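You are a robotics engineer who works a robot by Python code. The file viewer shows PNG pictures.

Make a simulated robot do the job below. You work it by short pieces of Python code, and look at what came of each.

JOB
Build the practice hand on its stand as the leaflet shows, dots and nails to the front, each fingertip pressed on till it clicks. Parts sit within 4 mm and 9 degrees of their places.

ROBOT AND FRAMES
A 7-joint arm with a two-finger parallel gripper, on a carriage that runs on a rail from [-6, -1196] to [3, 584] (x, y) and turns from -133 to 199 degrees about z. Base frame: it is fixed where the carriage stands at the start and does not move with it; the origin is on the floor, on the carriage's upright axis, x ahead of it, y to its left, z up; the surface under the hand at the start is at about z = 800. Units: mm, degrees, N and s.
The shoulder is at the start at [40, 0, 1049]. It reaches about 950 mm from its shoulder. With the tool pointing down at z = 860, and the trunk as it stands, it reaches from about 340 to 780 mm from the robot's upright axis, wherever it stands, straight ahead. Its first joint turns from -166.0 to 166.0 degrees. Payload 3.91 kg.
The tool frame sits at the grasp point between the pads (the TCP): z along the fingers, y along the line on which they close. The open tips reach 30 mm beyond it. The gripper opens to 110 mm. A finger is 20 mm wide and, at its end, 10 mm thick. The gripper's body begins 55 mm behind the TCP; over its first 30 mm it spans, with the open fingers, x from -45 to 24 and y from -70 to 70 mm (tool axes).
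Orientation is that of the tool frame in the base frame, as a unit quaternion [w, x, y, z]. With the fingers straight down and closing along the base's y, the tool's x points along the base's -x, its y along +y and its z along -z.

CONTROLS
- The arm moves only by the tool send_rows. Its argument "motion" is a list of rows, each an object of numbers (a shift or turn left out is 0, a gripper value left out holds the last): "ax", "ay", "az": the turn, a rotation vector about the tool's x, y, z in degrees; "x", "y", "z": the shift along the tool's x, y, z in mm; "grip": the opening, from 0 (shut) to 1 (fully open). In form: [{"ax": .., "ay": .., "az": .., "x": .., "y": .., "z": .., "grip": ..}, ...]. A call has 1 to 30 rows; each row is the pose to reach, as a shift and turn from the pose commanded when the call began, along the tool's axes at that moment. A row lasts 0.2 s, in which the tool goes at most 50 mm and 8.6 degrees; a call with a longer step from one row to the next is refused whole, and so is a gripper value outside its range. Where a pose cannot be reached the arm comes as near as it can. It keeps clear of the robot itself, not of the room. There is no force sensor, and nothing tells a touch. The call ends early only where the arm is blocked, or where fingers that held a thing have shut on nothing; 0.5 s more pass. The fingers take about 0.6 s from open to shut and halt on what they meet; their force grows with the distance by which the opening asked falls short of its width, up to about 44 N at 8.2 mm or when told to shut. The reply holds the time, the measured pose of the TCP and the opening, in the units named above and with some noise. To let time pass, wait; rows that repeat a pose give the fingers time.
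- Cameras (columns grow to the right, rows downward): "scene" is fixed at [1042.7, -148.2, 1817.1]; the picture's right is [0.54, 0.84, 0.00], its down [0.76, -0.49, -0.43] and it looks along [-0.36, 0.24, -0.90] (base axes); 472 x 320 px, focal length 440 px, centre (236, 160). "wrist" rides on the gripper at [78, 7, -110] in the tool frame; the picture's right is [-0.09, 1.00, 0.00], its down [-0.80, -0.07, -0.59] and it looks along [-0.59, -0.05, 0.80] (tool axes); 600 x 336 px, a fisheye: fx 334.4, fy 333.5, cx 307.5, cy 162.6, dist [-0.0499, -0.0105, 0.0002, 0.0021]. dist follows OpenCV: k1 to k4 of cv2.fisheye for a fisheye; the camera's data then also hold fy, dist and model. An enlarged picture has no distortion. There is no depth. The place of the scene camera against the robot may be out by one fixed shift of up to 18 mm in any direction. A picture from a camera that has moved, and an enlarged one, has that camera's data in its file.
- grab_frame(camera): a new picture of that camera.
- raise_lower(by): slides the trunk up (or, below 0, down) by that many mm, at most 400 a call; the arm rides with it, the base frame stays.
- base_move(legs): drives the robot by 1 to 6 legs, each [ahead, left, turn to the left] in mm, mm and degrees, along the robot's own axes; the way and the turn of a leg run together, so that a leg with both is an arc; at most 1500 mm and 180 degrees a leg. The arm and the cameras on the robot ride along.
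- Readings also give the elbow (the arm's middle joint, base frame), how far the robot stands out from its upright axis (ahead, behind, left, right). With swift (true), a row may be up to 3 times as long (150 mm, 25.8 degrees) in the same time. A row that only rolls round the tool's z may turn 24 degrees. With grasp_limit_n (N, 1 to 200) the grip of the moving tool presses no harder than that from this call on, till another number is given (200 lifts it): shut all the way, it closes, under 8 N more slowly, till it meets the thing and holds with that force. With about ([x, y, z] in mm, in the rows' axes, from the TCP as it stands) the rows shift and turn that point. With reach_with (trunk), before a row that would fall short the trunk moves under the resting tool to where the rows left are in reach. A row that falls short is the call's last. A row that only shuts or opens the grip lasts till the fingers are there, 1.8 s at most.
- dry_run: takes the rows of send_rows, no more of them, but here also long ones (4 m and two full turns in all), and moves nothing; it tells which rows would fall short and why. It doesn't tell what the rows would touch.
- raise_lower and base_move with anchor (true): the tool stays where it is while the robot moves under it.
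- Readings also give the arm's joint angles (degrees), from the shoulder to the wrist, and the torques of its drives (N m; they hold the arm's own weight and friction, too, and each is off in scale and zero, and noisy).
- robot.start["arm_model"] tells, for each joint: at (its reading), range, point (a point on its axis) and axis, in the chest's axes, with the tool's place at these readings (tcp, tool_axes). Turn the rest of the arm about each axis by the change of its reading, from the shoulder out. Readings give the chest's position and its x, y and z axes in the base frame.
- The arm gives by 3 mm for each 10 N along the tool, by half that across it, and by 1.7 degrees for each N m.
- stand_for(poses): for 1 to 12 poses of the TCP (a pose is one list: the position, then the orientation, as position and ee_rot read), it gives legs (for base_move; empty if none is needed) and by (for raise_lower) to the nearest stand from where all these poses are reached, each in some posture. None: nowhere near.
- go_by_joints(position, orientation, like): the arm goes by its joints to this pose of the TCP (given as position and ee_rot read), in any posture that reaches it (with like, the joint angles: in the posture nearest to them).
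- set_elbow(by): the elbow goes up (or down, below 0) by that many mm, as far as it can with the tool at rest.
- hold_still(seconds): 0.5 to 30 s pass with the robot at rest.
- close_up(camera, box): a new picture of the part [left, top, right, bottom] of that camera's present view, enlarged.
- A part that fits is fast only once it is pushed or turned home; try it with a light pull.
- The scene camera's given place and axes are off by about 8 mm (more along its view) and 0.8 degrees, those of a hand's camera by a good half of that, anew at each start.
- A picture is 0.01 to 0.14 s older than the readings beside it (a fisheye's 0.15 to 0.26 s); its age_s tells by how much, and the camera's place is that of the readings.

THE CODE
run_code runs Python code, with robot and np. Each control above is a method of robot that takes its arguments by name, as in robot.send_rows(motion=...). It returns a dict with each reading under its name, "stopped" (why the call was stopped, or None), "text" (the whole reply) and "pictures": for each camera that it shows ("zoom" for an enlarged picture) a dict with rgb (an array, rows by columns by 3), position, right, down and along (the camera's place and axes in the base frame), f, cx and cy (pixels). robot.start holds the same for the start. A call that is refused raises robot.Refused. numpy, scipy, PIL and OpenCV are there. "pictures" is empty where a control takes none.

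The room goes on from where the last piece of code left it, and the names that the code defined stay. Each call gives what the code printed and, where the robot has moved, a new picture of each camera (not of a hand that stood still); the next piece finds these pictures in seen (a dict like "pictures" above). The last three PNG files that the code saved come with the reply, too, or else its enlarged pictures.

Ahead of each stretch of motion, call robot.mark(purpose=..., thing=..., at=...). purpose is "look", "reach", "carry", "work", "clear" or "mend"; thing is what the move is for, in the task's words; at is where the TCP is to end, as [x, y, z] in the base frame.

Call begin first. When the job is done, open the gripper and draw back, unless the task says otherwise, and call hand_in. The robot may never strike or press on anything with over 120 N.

Request:
begin()

```text
The code runs in /workdir/runs/start0.
clock: 0.0
position: [497.4, -303.4, 1068.6]
ee_rot: [0.0, 0.0, 1.0, 0.0]
grip_width: 110.0
joint angles: [45.0, 26.8, 15.9, 86.1, -7.6, 68.2, -27.9]
joint torques: [-0.03, -15.44, 1.58, -7.13, -0.31, -0.04, -0.13]
elbow: [193.4, -139.4, 1373.9]
trunk travel left (down, up): [-494.0, 96.0]
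robot x, y, heading: [-1.0, 2.0, -0.0]
stands out: [550.0, 209.0, 795.0, 1406.0]
chest position: [-0.1, -0.1, 1048.7]
chest axes: [[1.0, 0.0, 0.0], [0.0, 1.0, 0.0], [0.0, 0.0, 1.0]]
at 0 s; pictures: scene, wrist
```

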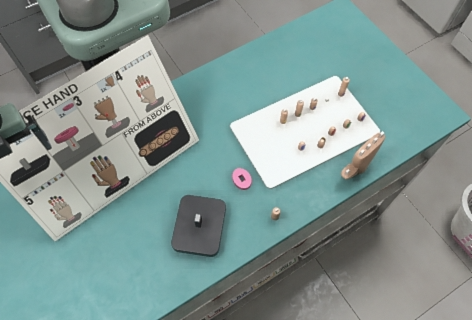

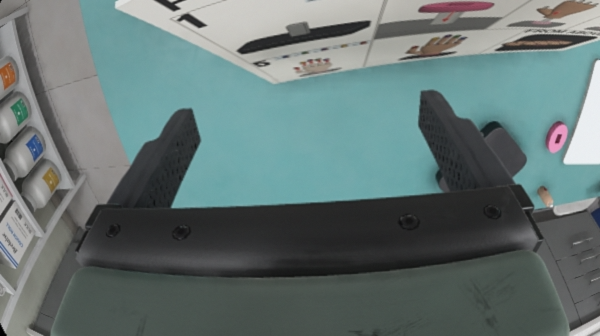

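```python
from PIL import Image
import json
def save(p,name,s=1):
    im=Image.fromarray(p['rgb'])
    if s!=1: im=im.resize((int(im.width*s),int(im.height*s)),Image.LANCZOS)
    im.save(name)
print({k:(v if k!='pictures' else 0) for k,v in robot.start.items()})
r=robot.close_up(camera='scene',box=[0,30,210,245])
print(r['text']); print({k:v for k,v in r['pictures']['zoom'].items() if k!='rgb'}, r['pictures']['zoom']['rgb'].shape)
save(r['pictures']['zoom'],'a.png')
r=robot.close_up(camera='scene',box=[220,60,400,200])
save(r['pictures']['zoom'],'b.png')
r=robot.close_up(camera='scene',box=[160,150,300,270])
save(r['pictures']['zoom'],'c.png')
```

```text
{'stopped': None, 'text': 'clock: 0.0\nposition: [497.4, -303.4, 1068.6]\nee_rot: [0.0, 0.0, 1.0, 0.0]\ngrip_width: 110.0\njoint angles: [45.0, 26.8, 15.9, 86.1, -7.6, 68.2, -27.9]\njoint torques: [-0.03, -15.44, 1.58, -7.13, -0.31, -0.04, -0.13]\nelbow: [193.4, -139.4, 1373.9]\ntrunk travel left (down, up): [-494.0, 96.0]\nrobot x, y, heading: [-1.0, 2.0, -0.0]\nstands out: [550.0, 209.0, 795.0, 1406.0]\nchest position: [-0.1, -0.1, 1048.7]\nchest axes: [[1.0, 0.0, 0.0], [0.0, 1.0, 0.0], [0.0, 0.0, 1.0]]', 'clock': 0.0, 'position': [497.4, -303.4, 1068.6], 'ee_rot': [0.0, 0.0, 1.0, 0.0], 'grip_width': 110.0, 'joint angles': [45.0, 26.8, 15.9, 86.1, -7.6, 68.2, -27.9], 'joint torques': [-0.03, -15.44, 1.58, -7.13, -0.31, -0.04, -0.13], 'elbow': [193.4, -139.4, 1373.9], 'trunk travel left (down, up)': [-494.0, 96.0], 'robot x, y, heading': [-1.0, 2.0, -0.0], 'stands out': [550.0, 209.0, 795.0, 1406.0], 'chest position': [-0.1, -0.1, 1048.7], 'chest axes': [[1.0, 0.0, 0.0], [0.0, 1.0, 0.0], [0.0, 0.0, 1.0]], 'pictures': 0, 'arm_model': {'at': [45.0, 26.76, 15.88, 86.13, -7.62, 68.17, -27.89], 'range': [[-164.0, 164.0], [-84.0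, 118.0], [-147.0, 147.0], [2.0, 147.0], [-164.0, 164.0], [-115.0, 115.0], [-172.0, 172.0]], 'point': [[40.0, 0.0, -160.0], [40.0, 0.0, 0.0], [76.3, -36.3, 101.8], [191.3, -136.6, 322.9], [295.8, -197.6, 314.8], [496.6, -303.9, 223.8], [496.6, -303.9, 153.8]], 'axis': [[0.0, 0.0, -1.0], [0.7071, 0.7071, 0.0], [0.3184, -0.3184, 0.8929], [0.5073, 0.8529, 0.1232], [0.8204, -0.4342, -0.3719], [0.4678, 0.8838, 0.0001], [0.0, 0.0001, -1.0]], 'slides': [False, False, False, False, False, False, False], 'tcp': [496.6, -303.9, 18.8], 'tool_axes': [[-1.0, 0.0, 0.0], [0.0, 1.0, 0.0001], [0.0, 0.0001, -1.0]]}}
1.49 times; it has an f, cx and cy of its own
{'position': array([1042.7, -148.2, 1817.1]), 'right': array([0.5424, 0.8401, 0.    ]), 'down': array([ 0.7568, -0.4887, -0.434 ]), 'along': array([-0.3646,  0.2354, -0.9009]), 'f': 654.3, 'cx': 351.3, 'cy': 193.5, 'age_s': 0.073} (320, 472, 3)
at 0 s; pictures: a.png, b.png, c.png
```

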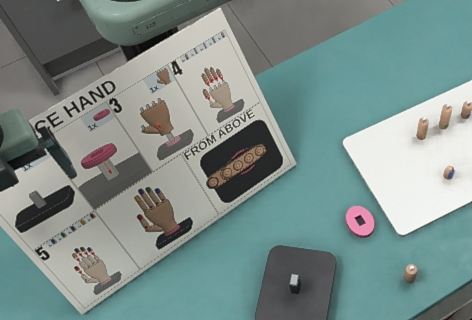

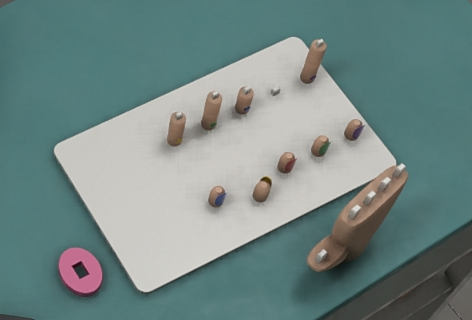

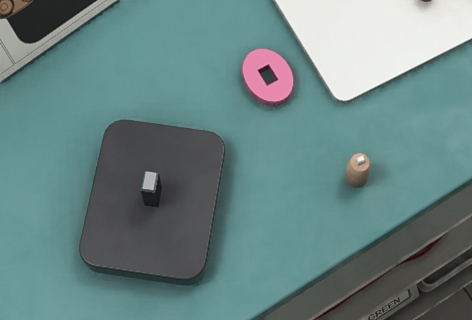

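```python
def zoom(cam,box,name=None,s=2):
    r=robot.close_up(camera=cam,box=list(box)); p=r['pictures']['zoom']
    if name: save(p,name,s)
    return p
def zc(cam,cx,cy,w,name=None,s=2):
    h=w*320/472 if cam=='scene' else w*336/600
    return zoom(cam,[cx-w/2,cy-h/2,cx+w/2,cy+h/2],name,s)
def mosaic(ps,name,cols=2,s=1.5):
    ims=[p['rgb'] for p in ps]
    while len(ims)%cols: ims.append(np.zeros_like(ims[0]))
    M=np.vstack([np.hstack(ims[i:i+cols]) for i in range(0,len(ims),cols)])
    im=Image.fromarray(M); im=im.resize((int(im.width*s),int(im.height*s)),Image.LANCZOS); im.save(name)
mosaic([zc('scene',45,160,90),zc('scene',68,130,90),zc('scene',105,108,90),zc('scene',143,83,90)],'a.png')
mosaic([zc('scene',60,202,90),zc('scene',108,175,90),zc('scene',157,137,90),zc('scene',136,66,60)],'b.png')
mosaic([zc('scene',50,190,50),zc('scene',63,208,50),zc('scene',102,167,50),zc('scene',146,88,50)],'c.png')
```

```text
at 0 s; pictures: a.png, b.png, c.png
```

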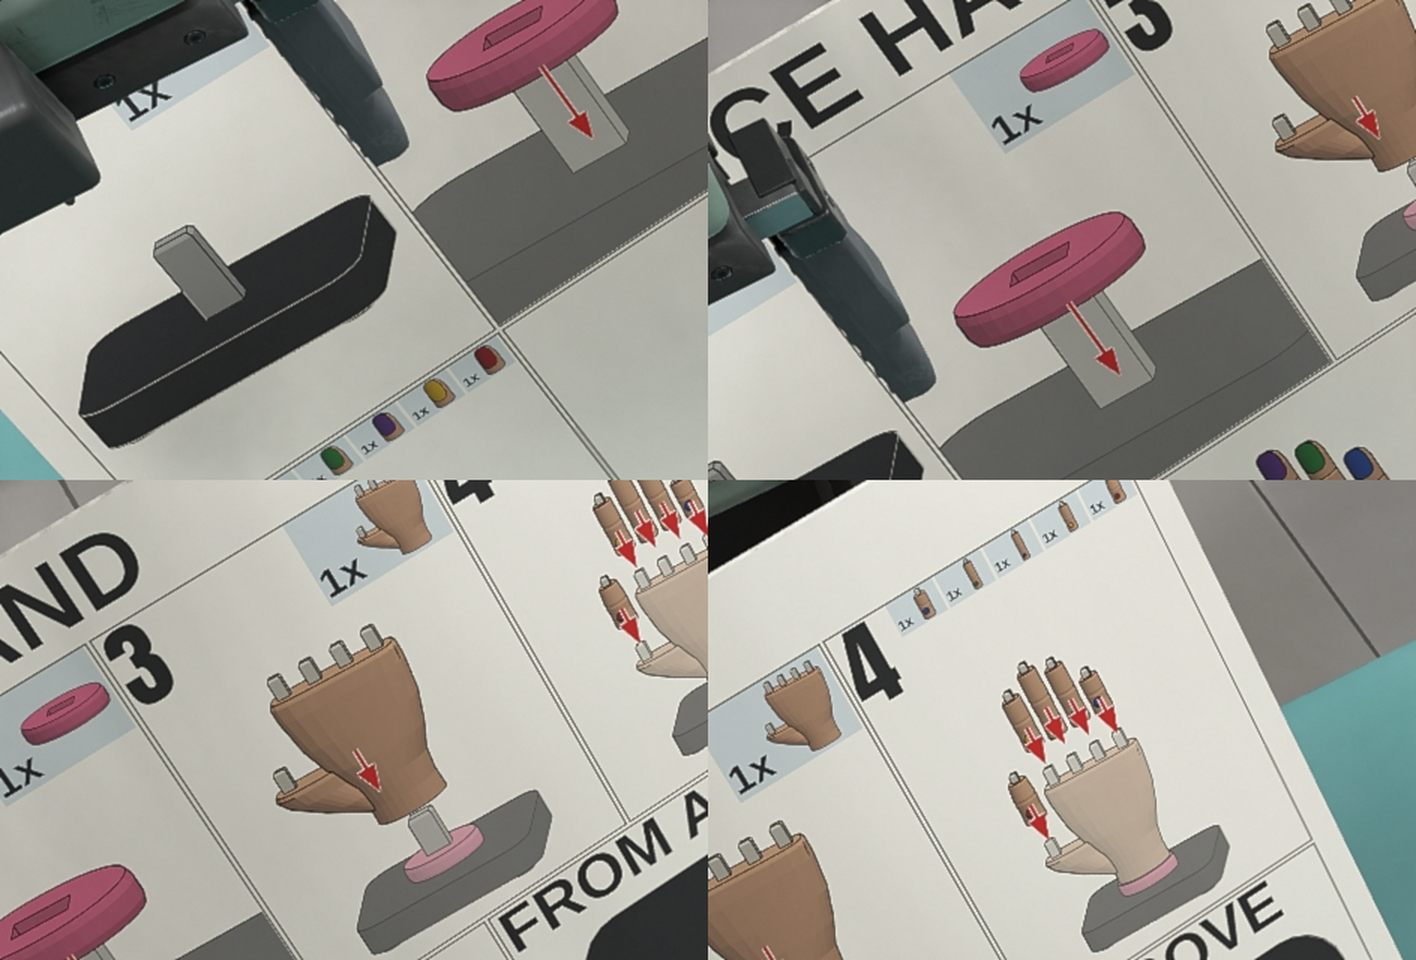

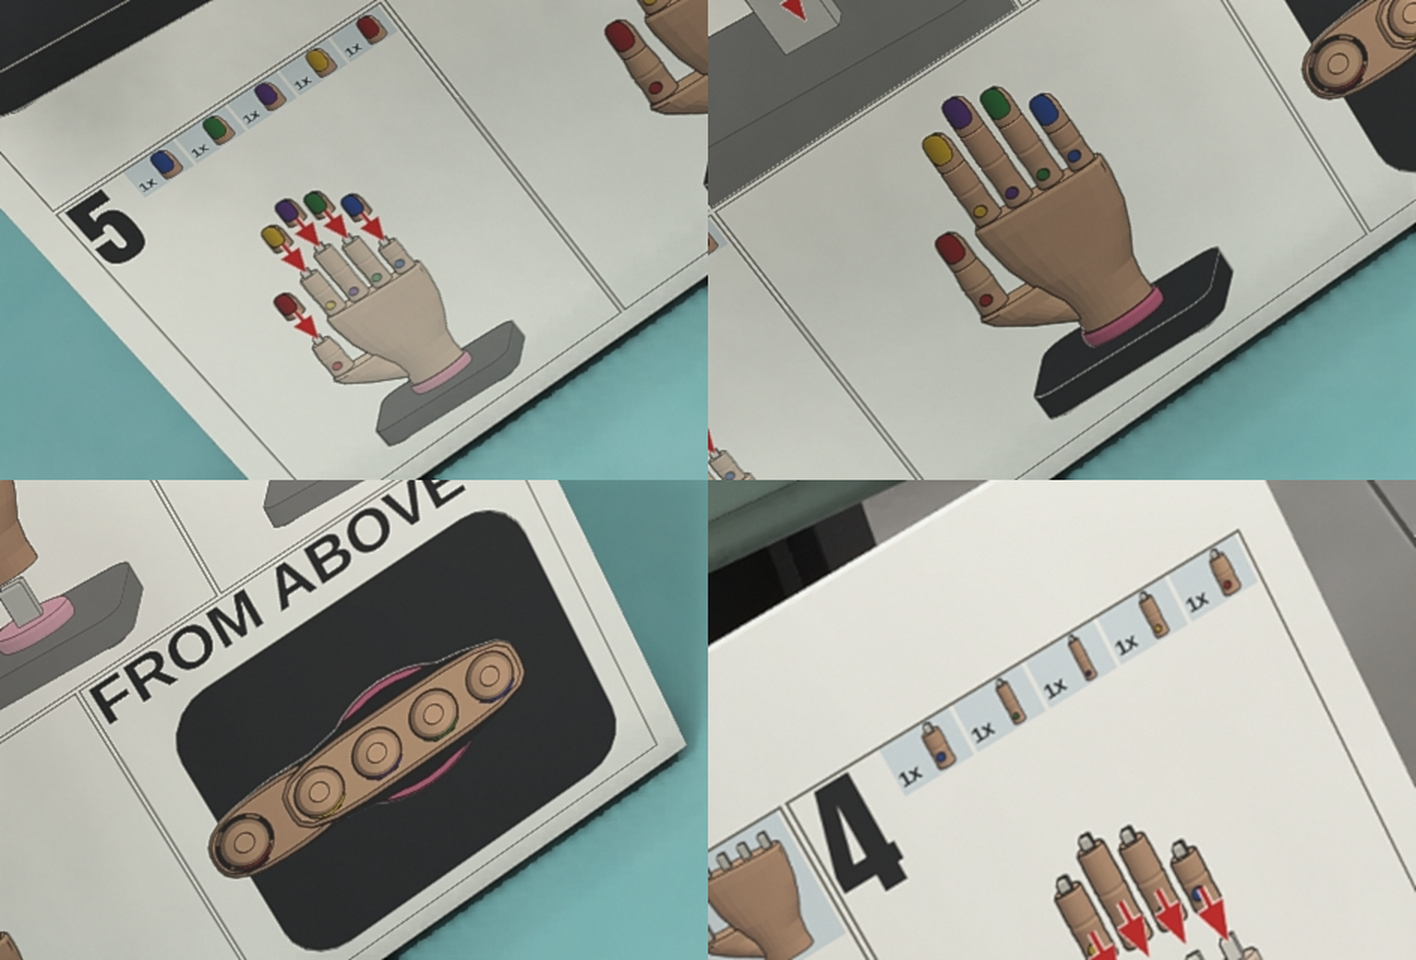

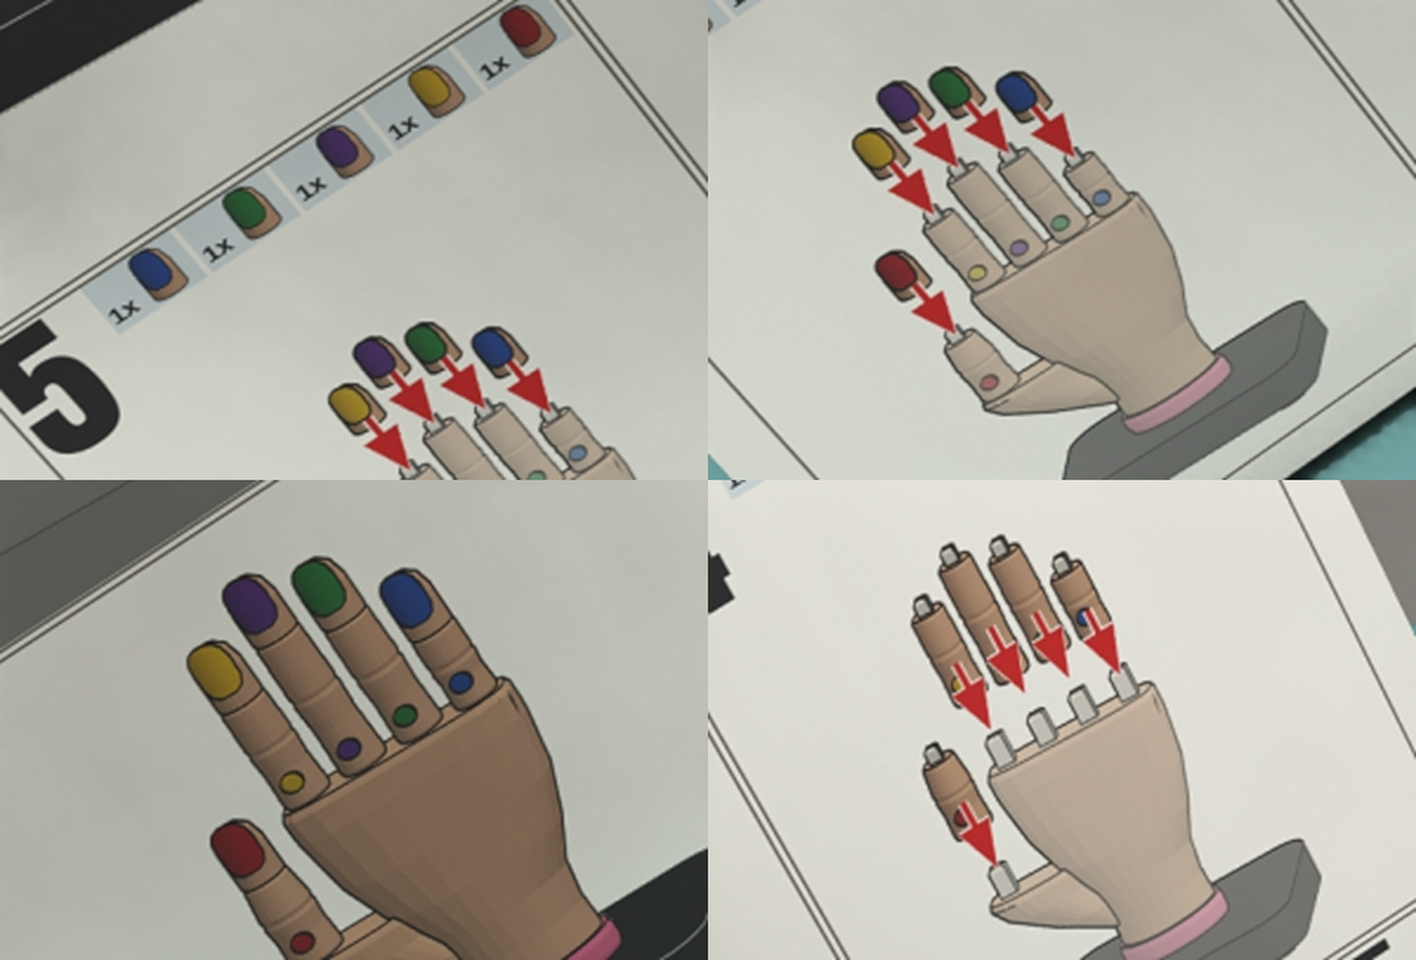

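```python
mosaic([zc('scene',292,113,45),zc('scene',322,100,45),zc('scene',344,88,45),zc('scene',275,213,45)],'a.png')
mosaic([zc('scene',311,143,45),zc('scene',340,128,45),zc('scene',355,120,45),zc('scene',242,178,45)],'b.png')
mosaic([zc('scene',362,155,80),zc('scene',198,224,100),zc('scene',198,220,40),zc('scene',371,143,40)],'c.png')
```

```text
at 0 s; pictures: a.png, b.png, c.png
```

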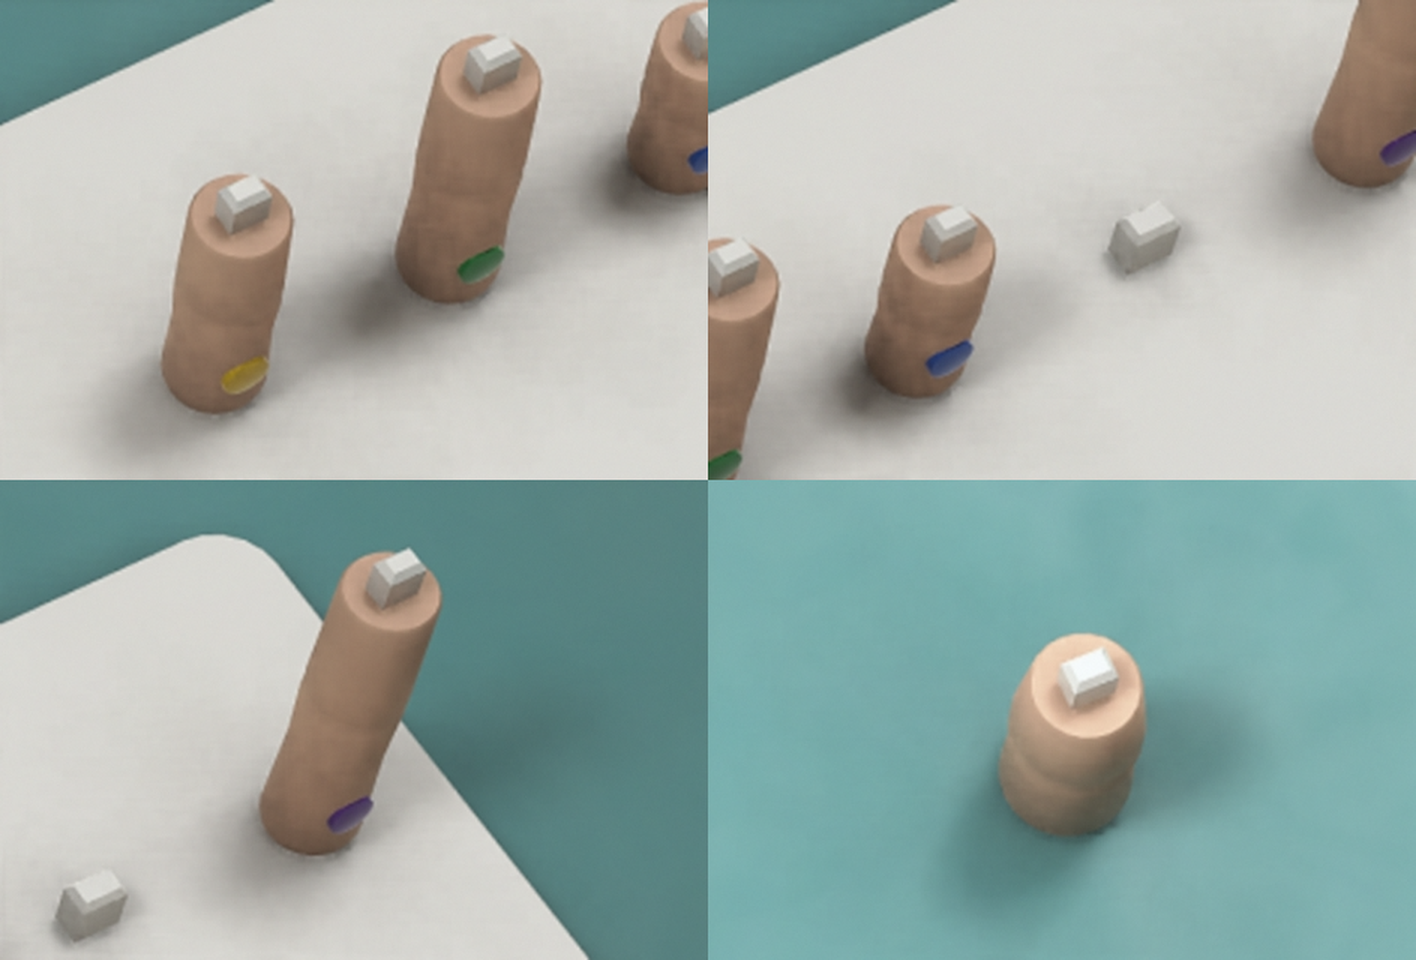

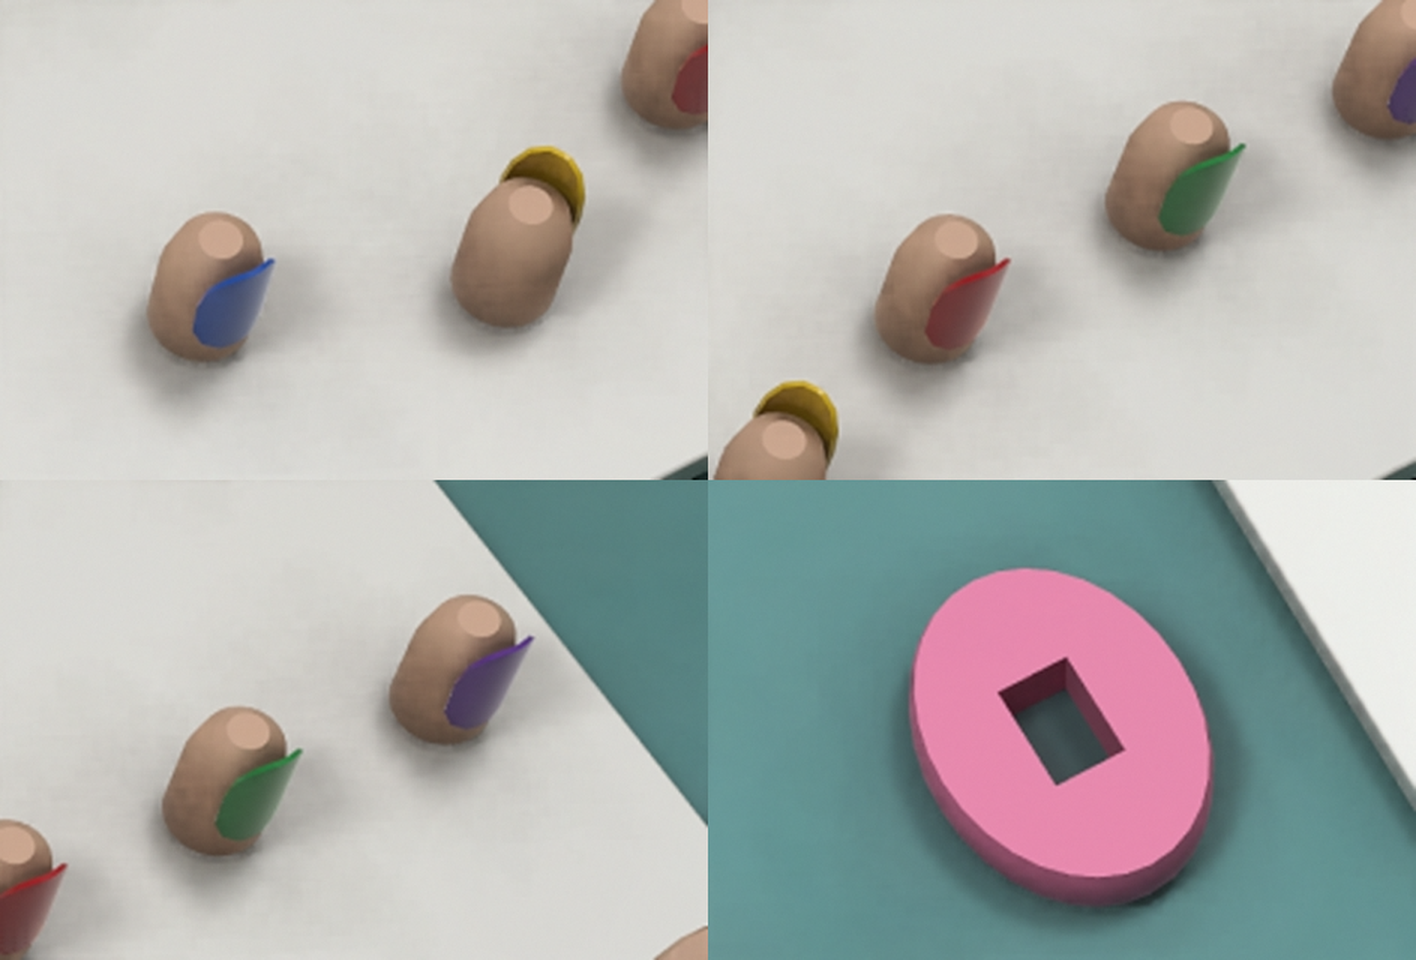

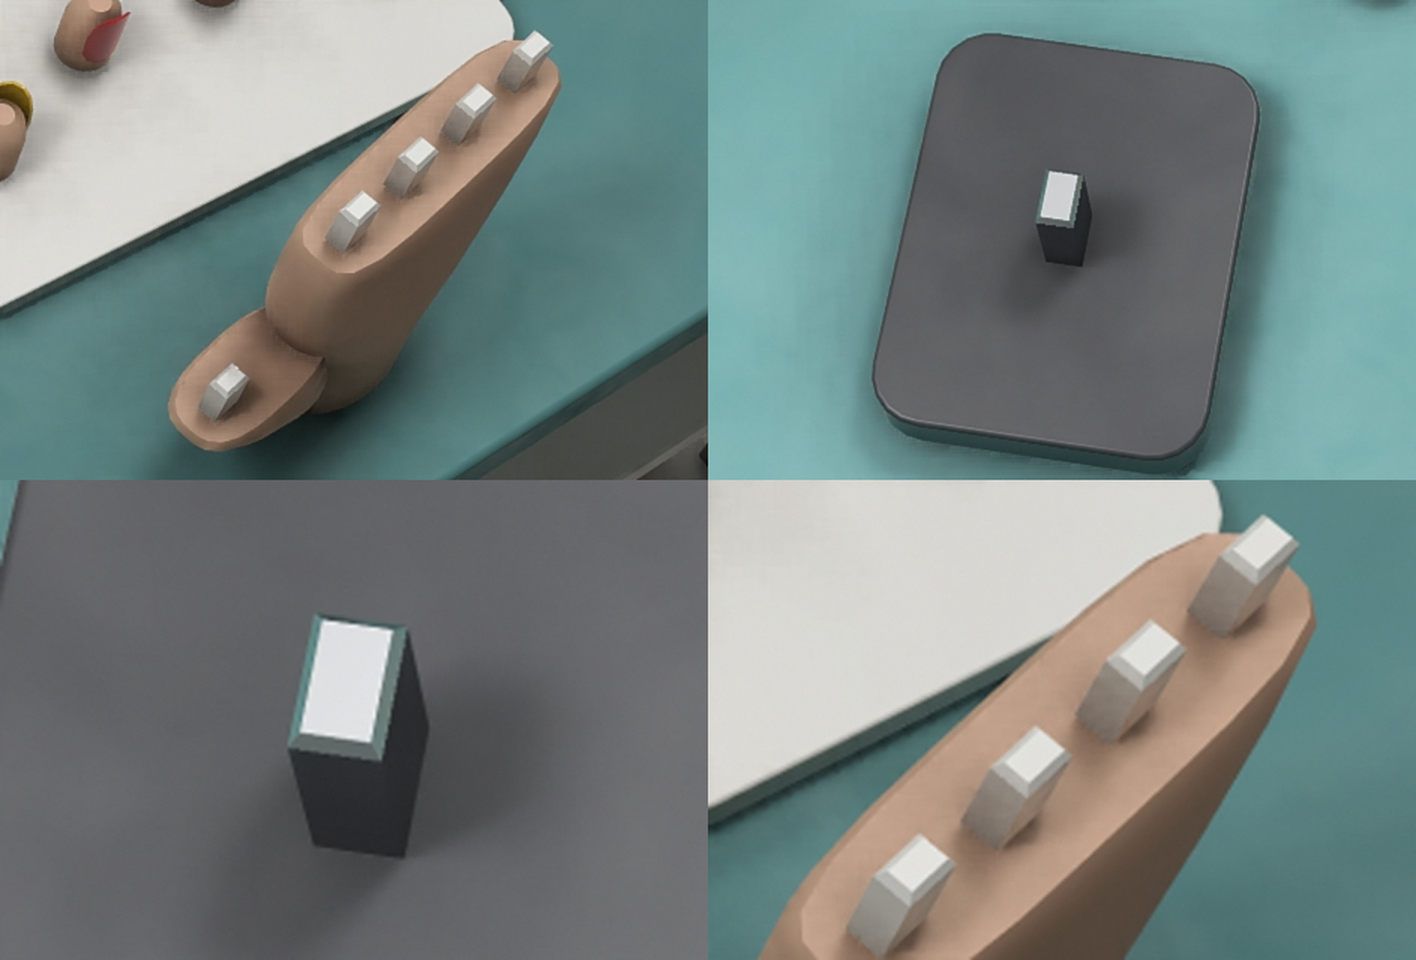

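```python
import cv2
from scipy.spatial.transform import Rotation as Rot
from scipy.optimize import least_squares
np.set_printoptions(precision=2,suppress=True,linewidth=160)
S0=robot.start['pictures']['scene']; W0=robot.start['pictures']['wrist']
print({k:v for k,v in S0.items() if k!='rgb'}); print({k:(v.tolist() if hasattr(v,'tolist') else v) for k,v in W0.items() if k!='rgb'})
def ray0(p,u,v):
    d=np.array(p['right'])*(u-p['cx'])/p['f']+np.array(p['down'])*(v-p['cy'])/p['f']+np.array(p['along'])
    return np.array(p['position']),d/np.linalg.norm(d)
def onz0(p,u,v,z):
    o,d=ray0(p,u,v); return o+d*(z-o[2])/d[2]
# mosaic px -> scene px
def m2s(cx,cy,w,u,v):
    u%=708; v%=480
    return cx+(u-354)*w/708, cy+(v-240)*w/708
def height(p,base,top):
    o,d=ray0(p,*top); t=np.dot(base[:2]-o[:2],d[:2])/np.dot(d[:2],d[:2]); return o+d*t
for n,c,b,t,zb in [('yel',(292,113,45),(216,362),(241,215),805),('grn',(292,113,45),(449,252),(490,75),805),('blu',(322,100,45),(917,348),(946,245),805),('pur',(344,88,45),(312,805),(391,590),805),('thumb',(275,213,45),(1067,770),(1087,685),800),
  ('tblu',(311,143,45),(203,312),(221,239),805),('tyel',(311,143,45),(507,277),(530,206),805),('tred',(340,128,45),(930,314),(957,240),805),('tgrn',(340,128,45),(1160,201),(1191,126),805),('tpur',(355,120,45),(443,695),(479,619),805)]:
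    B=onz0(S0,*m2s(*c,*b),zb); print(n,B,height(S0,B,m2s(*c,*t)))
print('ring',[onz0(S0,*m2s(242,178,45,*q),810) for q in [(998,692),(1067,657),(1125,749),(1057,785)]])
print('peg bottom',[onz0(S0,*m2s(198,220,40,*q),818) for q in [(313,847),(405,857),(429,727)]])
B=onz0(S0,*m2s(198,220,40,405,857),818); print(height(S0,B,m2s(198,220,40,382,760)))
for z in (920,930,940):
    print('palm pegs',[onz0(S0,*m2s(371,143,40,*q),z) for q in [(917,865),(1034,757),(1151,648),(1264,544)]])
print('palm base',onz0(S0,*m2s(362,155,80,335,360),800))
print('leaflet',onz0(S0,56,240,800),onz0(S0,199,140,800))
print('tray',[onz0(S0,*q,805) for q in [(230,123),(337,74),(386,137),(268,189)]])
print('edge',onz0(S0,187,319,800),onz0(S0,470,118,800),onz0(S0,338,0,800))
mosaic([zc('scene',214,236,40),zc('scene',190,250,40),zc('scene',350,172,40),zc('scene',322,142,25)],'a.png')
zc('wrist',520,160,150,'b.png')
```

```text
{'position': array([1042.7, -148.2, 1817.1]), 'right': array([0.54, 0.84, 0.  ]), 'down': array([ 0.76, -0.49, -0.43]), 'along': array([-0.36,  0.24, -0.9 ]), 'f': 439.6, 'cx': 236.0, 'cy': 160.0, 'age_s': 0.073}
{'position': [418.6, -296.9, 1178.0], 'right': [0.0885, 0.9961, 0.0008], 'down': [0.8011, -0.0717, 0.5942], 'along': [0.5919, -0.0519, -0.8043], 'f': 334.4, 'cx': 307.5, 'cy': 162.6, 'fy': 333.5, 'dist': [-0.0499, -0.0105, 0.0002, 0.0021], 'model': 'fisheye', 'age_s': 0.237}
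yel [603.78 285.31 805.  ] [603.48 285.01 851.62]
grn [607.62 331.5  805.  ] [607.44 331.34 859.78]
blu [611.66 378.11 805.  ] [611.56 378.03 836.87]
pur [619.4  470.74 805.  ] [619.11 470.54 867.75]
thumb [809.39 115.64 800.  ] [809.24 115.5  839.45]
tblu [694.99 277.99 805.  ] [694.6  277.67 830.34]
tyel [716.98 324.03 805.  ] [716.54 323.73 829.38]
tred [702.66 371.15 805.  ] [702.34 370.94 829.53]
tgrn [706.5  417.34 805.  ] [706.18 417.15 829.33]
tpur [710.3  463.72 805.  ] [710.13 463.62 829.29]
ring [array([675.53,  94.6 , 810.  ]), array([676.39, 107.14, 810.  ]), array([694.68, 106.13, 810.  ]), array([694.01,  93.72, 810.  ])]
peg bottom [array([734.16, -61.77, 818.  ]), array([741.96, -52.21, 818.  ]), array([728.28, -40.3 , 818.  ])]
[741.98 -52.13 859.93]
palm pegs [array([818.17, 342.  , 920.  ]), array([814.27, 364.99, 920.  ]), array([810.2 , 388.39, 920.  ]), array([806.36, 411.17, 920.  ])]
palm pegs [array([820.68, 336.54, 930.  ]), array([816.82, 359.27, 930.  ]), array([812.79, 382.41, 930.  ]), array([808.99, 404.94, 930.  ])]
palm pegs [array([823.18, 331.08, 940.  ]), array([819.36, 353.55, 940.  ]), array([815.38, 376.43, 940.  ]), array([811.63, 398.7 , 940.  ])]
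palm base [822.3  369.19 800.  ]
leaflet [ 576.68 -353.23  800.  ] [529.41  67.56 800.  ]
tray [array([532.53, 162.17, 805.  ]), array([561.41, 501.76, 805.  ]), array([790.17, 482.93, 805.  ]), array([743.06, 139.59, 805.  ])]
edge [ 897.2  -181.85  800.  ] [867.33 714.87 800.  ] [338.75 684.44 800.  ]
at 0 s; pictures: a.png, b.png
```

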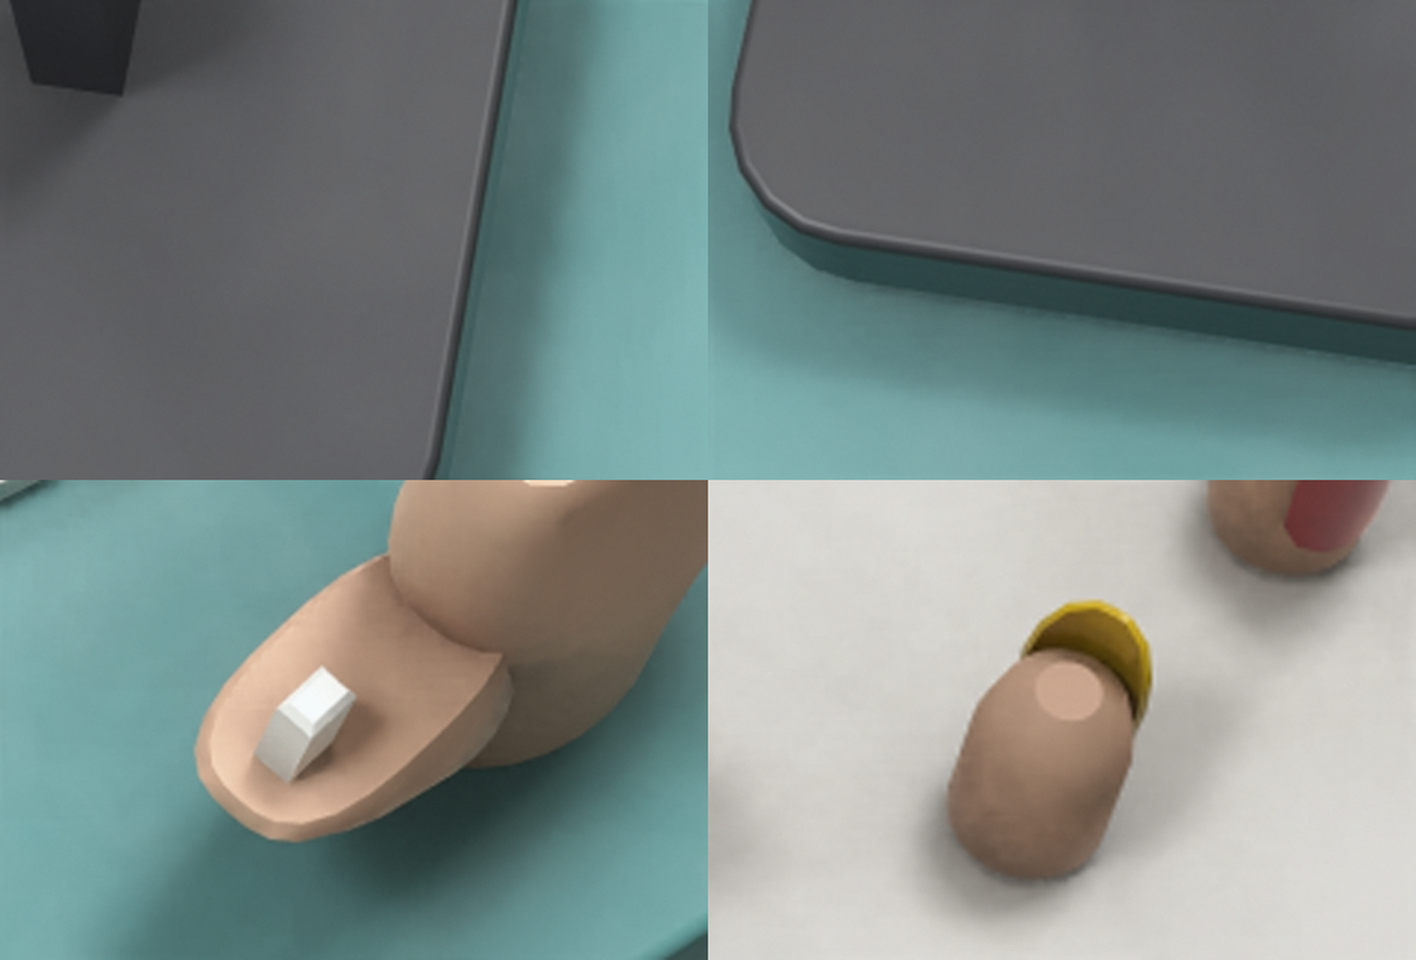

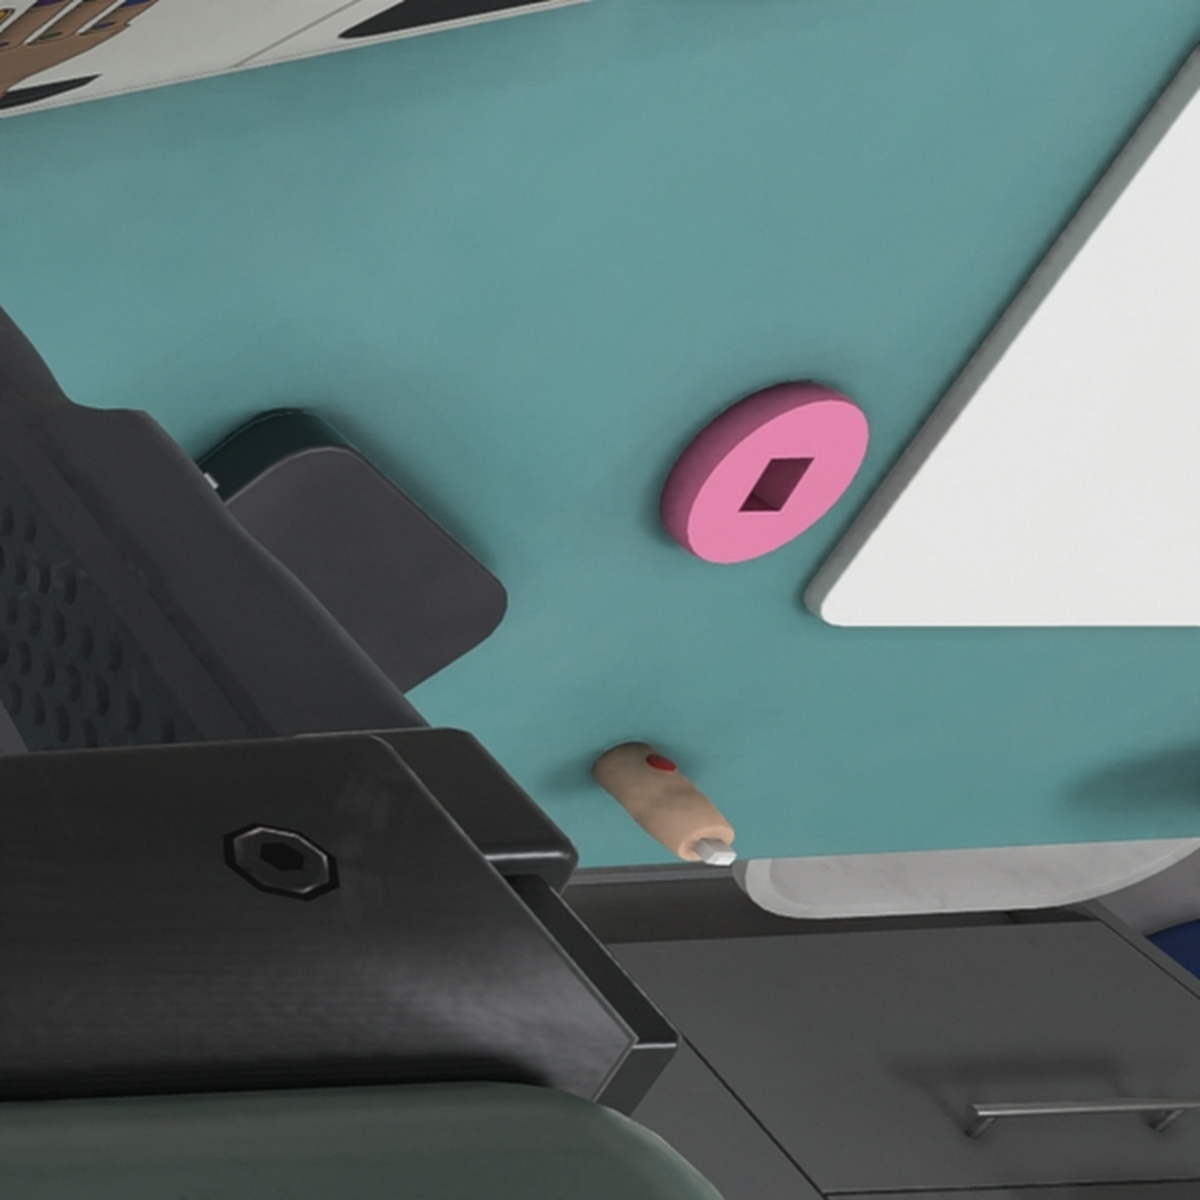

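```python
pw=zc('wrist',520,160,150)
print({k:(v.tolist() if hasattr(v,'tolist') else v) for k,v in pw.items() if k!='rgb'},pw['rgb'].shape)
for z in (808,812):
    print('ring',[onz0(pw,q[0]/2,q[1]/2,z) for q in [(774,459),(815,457),(780,511),(738,512)]])
print('thumb base',onz0(pw,627/2,768/2,800),'top',onz0(pw,706/2,845/2,839))
print('tray corner',onz0(pw,812/2,626/2,807))
zoom('wrist',[465,125,495,155],'a.png',1.5)
zoom('wrist',[130,90,230,190],'b.png',1.5)
zoom('wrist',[400,75,500,175],'c.png',1.5)
```

```text
{'position': [418.6, -296.9, 1178.0], 'right': [0.0885, 0.9961, 0.0008], 'down': [0.8011, -0.0717, 0.5942], 'along': [0.5919, -0.0519, -0.8043], 'f': 713.9, 'cx': -314.7, 'cy': 308.2, 'age_s': 0.237} (600, 600, 3)
ring [array([670.05, 101.23, 808.  ]), array([670.42, 113.07, 808.  ]), array([689.37, 112.08, 808.  ]), array([688.61,  99.45, 808.  ])]
ring [array([667.33,  96.92, 812.  ]), array([667.7 , 108.64, 812.  ]), array([686.44, 107.66, 812.  ]), array([685.69,  95.17, 812.  ])]
thumb base [803.91 120.15 800.  ] top [802.83 118.59 839.  ]
tray corner [737.22 145.43 807.  ]
at 0 s; pictures: a.png, b.png, c.png
```

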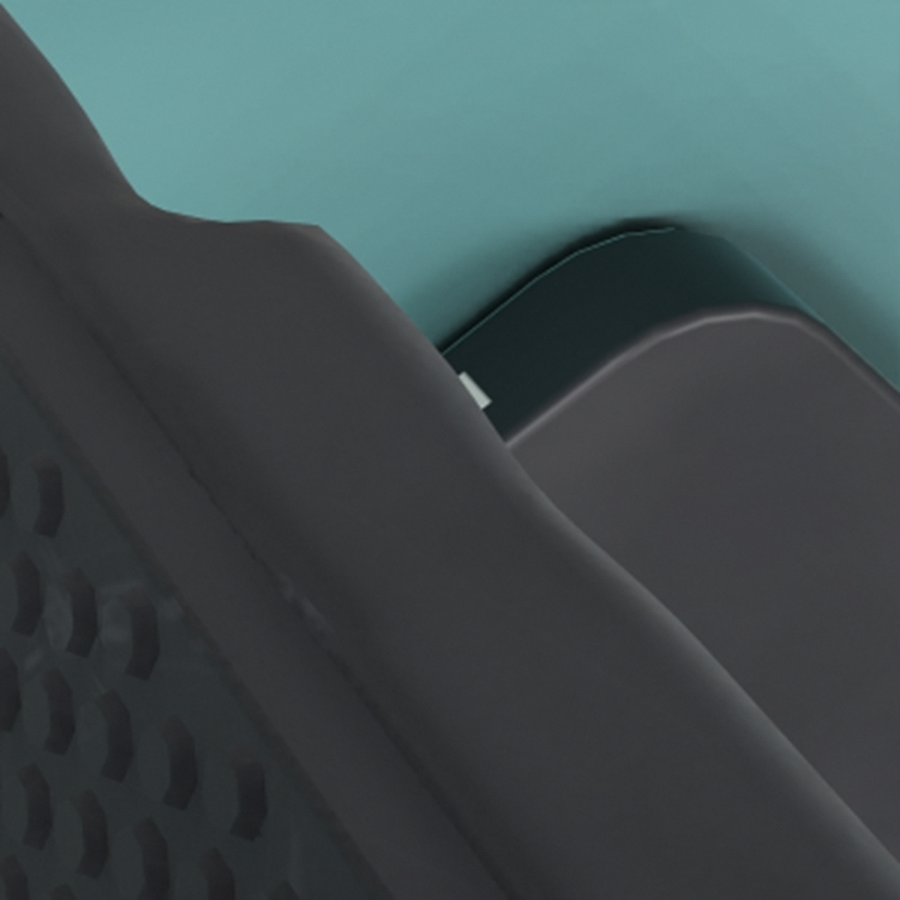

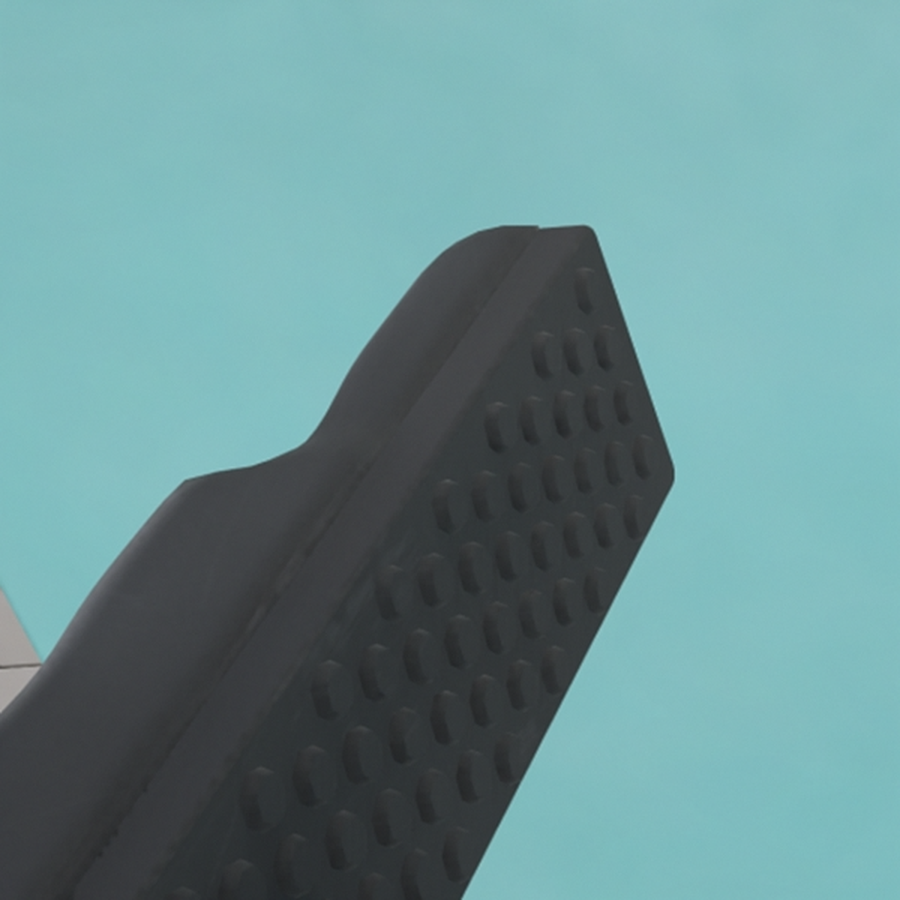

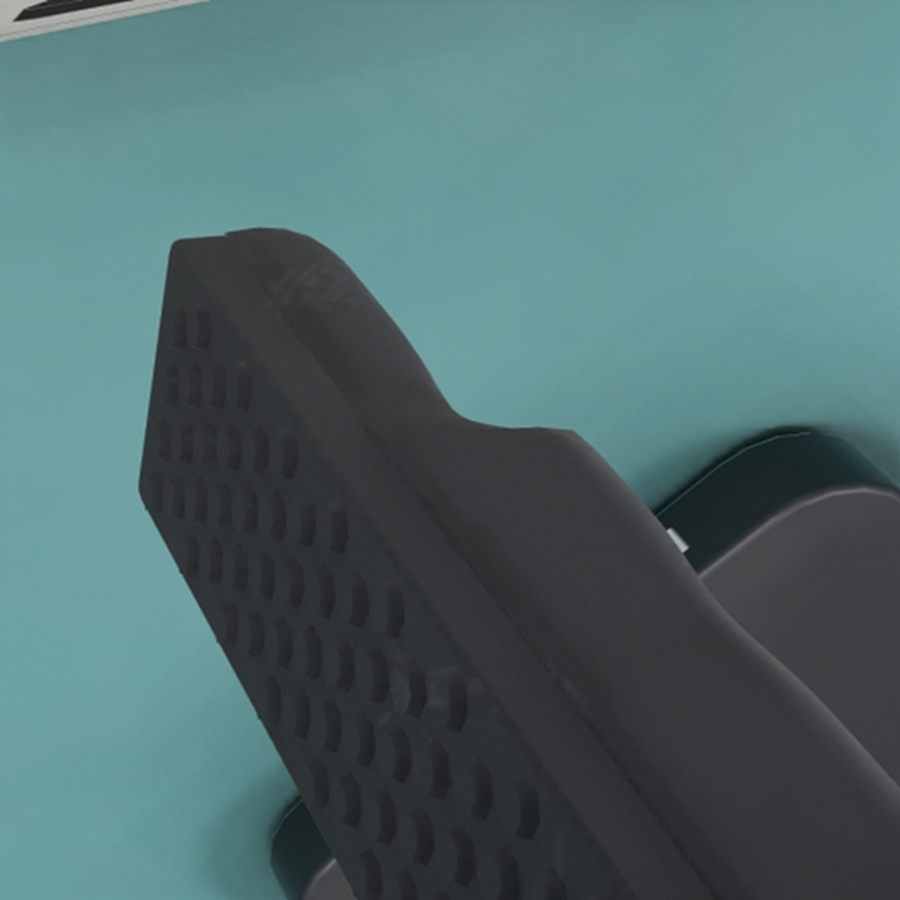

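```python
A=onz0(S0,56,240,800);B=onz0(S0,199,140,800); n=(B-A)/np.linalg.norm(B-A)
o,d=ray0(S0,149,36); t=np.dot(B-o,n)/np.dot(d,n); print('leaflet top right',o+t*d)
def Rdown(yaw,tilt=0):
    # yaw: azimuth of tool x (camera side); tilt>0: fingers lean toward -tool x (away from camera side)
    x=np.array([np.cos(np.radians(yaw)),np.sin(np.radians(yaw)),0]); z=np.array([0,0,-1.]); y=np.cross(z,x)
    return np.c_[x,y,z]@Rot.from_euler('y',-tilt,degrees=True).as_matrix()
def quat(R):
    q=Rot.from_matrix(R).as_quat(); return [float(q[3]),float(q[0]),float(q[1]),float(q[2])]
print(Rdown(180,20))
def pose(p,yaw,tilt=0): return [float(a) for a in p]+quat(Rdown(yaw,tilt))
for ps in [[pose([680,104,832],177),pose([726,-47,850],139)],[pose([815,373,930],100)],[pose([815,373,930],190,20)],[pose([804,120,850],180,15)],[pose([804,120,850],90,0)],[pose([780,120,850],90,0)],[pose([705,468,840],85),pose([726,-47,1030],139)],[pose([705,468,840],85),pose([770,-85,950],139)]]:
    r=robot.stand_for(poses=ps); print(ps[0][:3],r['text'] if r else r)
for i in range(3):
    r=robot.grab_frame(camera='wrist'); print(r['text'],r['pictures']['wrist']['position'], r.keys())
```

```text
leaflet top right [ 382.77   51.09 1067.57]
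[[-0.94  0.    0.34]
 [ 0.    1.   -0.  ]
 [-0.34  0.   -0.94]]
[680.0, 104.0, 832.0] legs: []
by: 0.0
[815.0, 373.0, 930.0] legs: None
by: None
[815.0, 373.0, 930.0] legs: None
by: None
[804.0, 120.0, 850.0] legs: None
by: None
[804.0, 120.0, 850.0] legs: None
by: None
[780.0, 120.0, 850.0] legs: None
by: None
[705.0, 468.0, 840.0] legs: None
by: None
[705.0, 468.0, 840.0] legs: None
by: None
taken [ 418.6 -296.9 1178. ] dict_keys(['stopped', 'text', 'taken', 'pictures'])
taken [ 418.6 -296.9 1178. ] dict_keys(['stopped', 'text', 'taken', 'pictures'])
taken [ 418.6 -296.9 1178. ] dict_keys(['stopped', 'text', 'taken', 'pictures'])
at 0 s; pictures: scene, wrist
```

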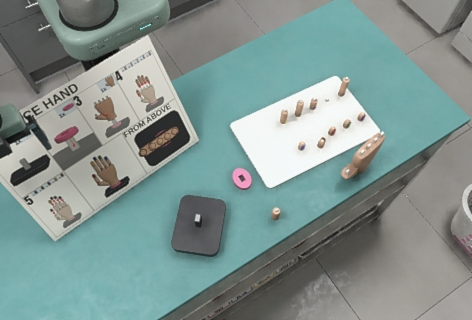

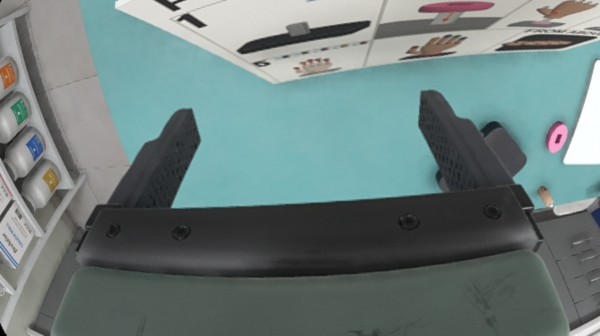

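```python
AM=robot.start['arm_model']
at=np.array(AM['at']); JP=np.array(AM['point']); JA=np.array(AM['axis']); JA/=np.linalg.norm(JA,axis=1)[:,None]; JR=np.array(AM['range'])
def fk(q,chest=(0,0,1048.7),hd=0,allp=False):
    R=Rot.from_euler('z',hd,degrees=True).as_matrix(); t=np.array(chest,float); pts=[]
    for i in range(7):
        pts.append(R@JP[i]+t)
        Ri=Rot.from_rotvec(JA[i]*np.radians(q[i]-at[i])).as_matrix()
        t=t+R@(JP[i]-Ri@JP[i]); R=R@Ri
    P=R@np.array(AM['tcp'])+t; RR=R@np.array(AM['tool_axes']).T
    return (P,RR,np.array(pts)) if allp else (P,RR)
def ik(p,R,q0,chest=(0,0,1048.7),hd=0,w=0.01):
    def f(q):
        P,RR=fk(q,chest,hd); return np.r_[P-p,Rot.from_matrix(RR@R.T).as_rotvec()*300,(q-q0)*w]
    s=least_squares(f,np.clip(q0,JR[:,0]+.1,JR[:,1]-.1),bounds=(JR[:,0],JR[:,1])); return s.x,np.linalg.norm(s.fun[:6])
print(fk(np.zeros(7),allp=True))
CP=np.array([496.6,-303.9,1068.0]); CR=Rdown(180)
def row_to(p,R,g=None,P0=None,R0=None):
    P0=CP if P0 is None else P0; R0=CR if R0 is None else R0
    d=R0.T@(np.array(p,float)-P0); a=Rot.from_matrix(R0.T@R).as_rotvec(degrees=True)
    r=dict(x=float(d[0]),y=float(d[1]),z=float(d[2]),ax=float(a[0]),ay=float(a[1]),az=float(a[2]))
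    if g is not None: r['grip']=float(g)/110
    return r
for p,yaw,t in [([770,0,860],180,0),([780,0,860],180,0),([804,0,860],180,10),([804,0,860],180,15),([815,0,930],180,20),([804,120,860],180,20),([726,-47,1030],139,0),([726,-200,1030],139,0)]:
    r=robot.dry_run(motion=[row_to([650,-100,1050],Rdown(180)),row_to(p,Rdown(yaw,t))]); print(p,yaw,t,r['text'],ik(np.array(p),Rdown(yaw,t),at))
```

```text
(array([  40.09,    0.02, 1993.67]), array([[ 1.,  0.,  0.],
       [-0.,  1.,  0.],
       [-0., -0.,  1.]]), array([[  40.  ,    0.  ,  888.7 ],
       [  40.  ,    0.  , 1048.7 ],
       [  40.  ,    0.  , 1162.71],
       [  77.84,    0.04, 1428.68],
       [  40.07,    0.03, 1543.92],
       [  40.08,    0.03, 1788.67],
       [  40.08,    0.03, 1858.67]]))
[770, 0, 860] 180 0 every row is in reach (array([  3.27,  72.65,  11.64,  33.67, -11.54,  74.32,   3.42]), np.float64(0.00780773068419262))
[780, 0, 860] 180 0 every row is in reach (array([  2.26,  77.73,  11.65,  23.07, -11.57,  79.65,   2.37]), np.float64(0.017892550760614308))
[804, 0, 860] 180 10 every row is in reach (array([  3.26,  72.25,  11.18,  34.98, -11.78,  63.41,   3.66]), np.float64(0.006551313391195524))
[804, 0, 860] 180 15 every row is in reach (array([  3.92,  67.27,  10.38,  45.86, -11.7 ,  52.58,   4.8 ]), np.float64(0.0033278847144765245))
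[815, 0, 930] 180 20 every row is in reach (array([  4.28,  61.5 ,  11.  ,  47.02, -11.95,  52.25,   5.02]), np.float64(0.003036737541997194))
[804, 120, 860] 180 20 every row is in reach (array([ -6.97,  65.88,   7.01,  49.27, -13.13,  45.8 ,  16.32]), np.float64(0.0028761041598398124))
[726, -47, 1030] 139 0 every row is in reach (array([ 6.95, 53.06,  7.83, 45.12, -6.31, 82.12, 39.66]), np.float64(0.0044049224210946656))
[726, -200, 1030] 139 0 every row is in reach (array([18.17, 63.11,  8.67, 25.49, -7.73, 91.65, 26.56]), np.float64(0.013974758194110853))
at 0 s; pictures: scene, wrist
```

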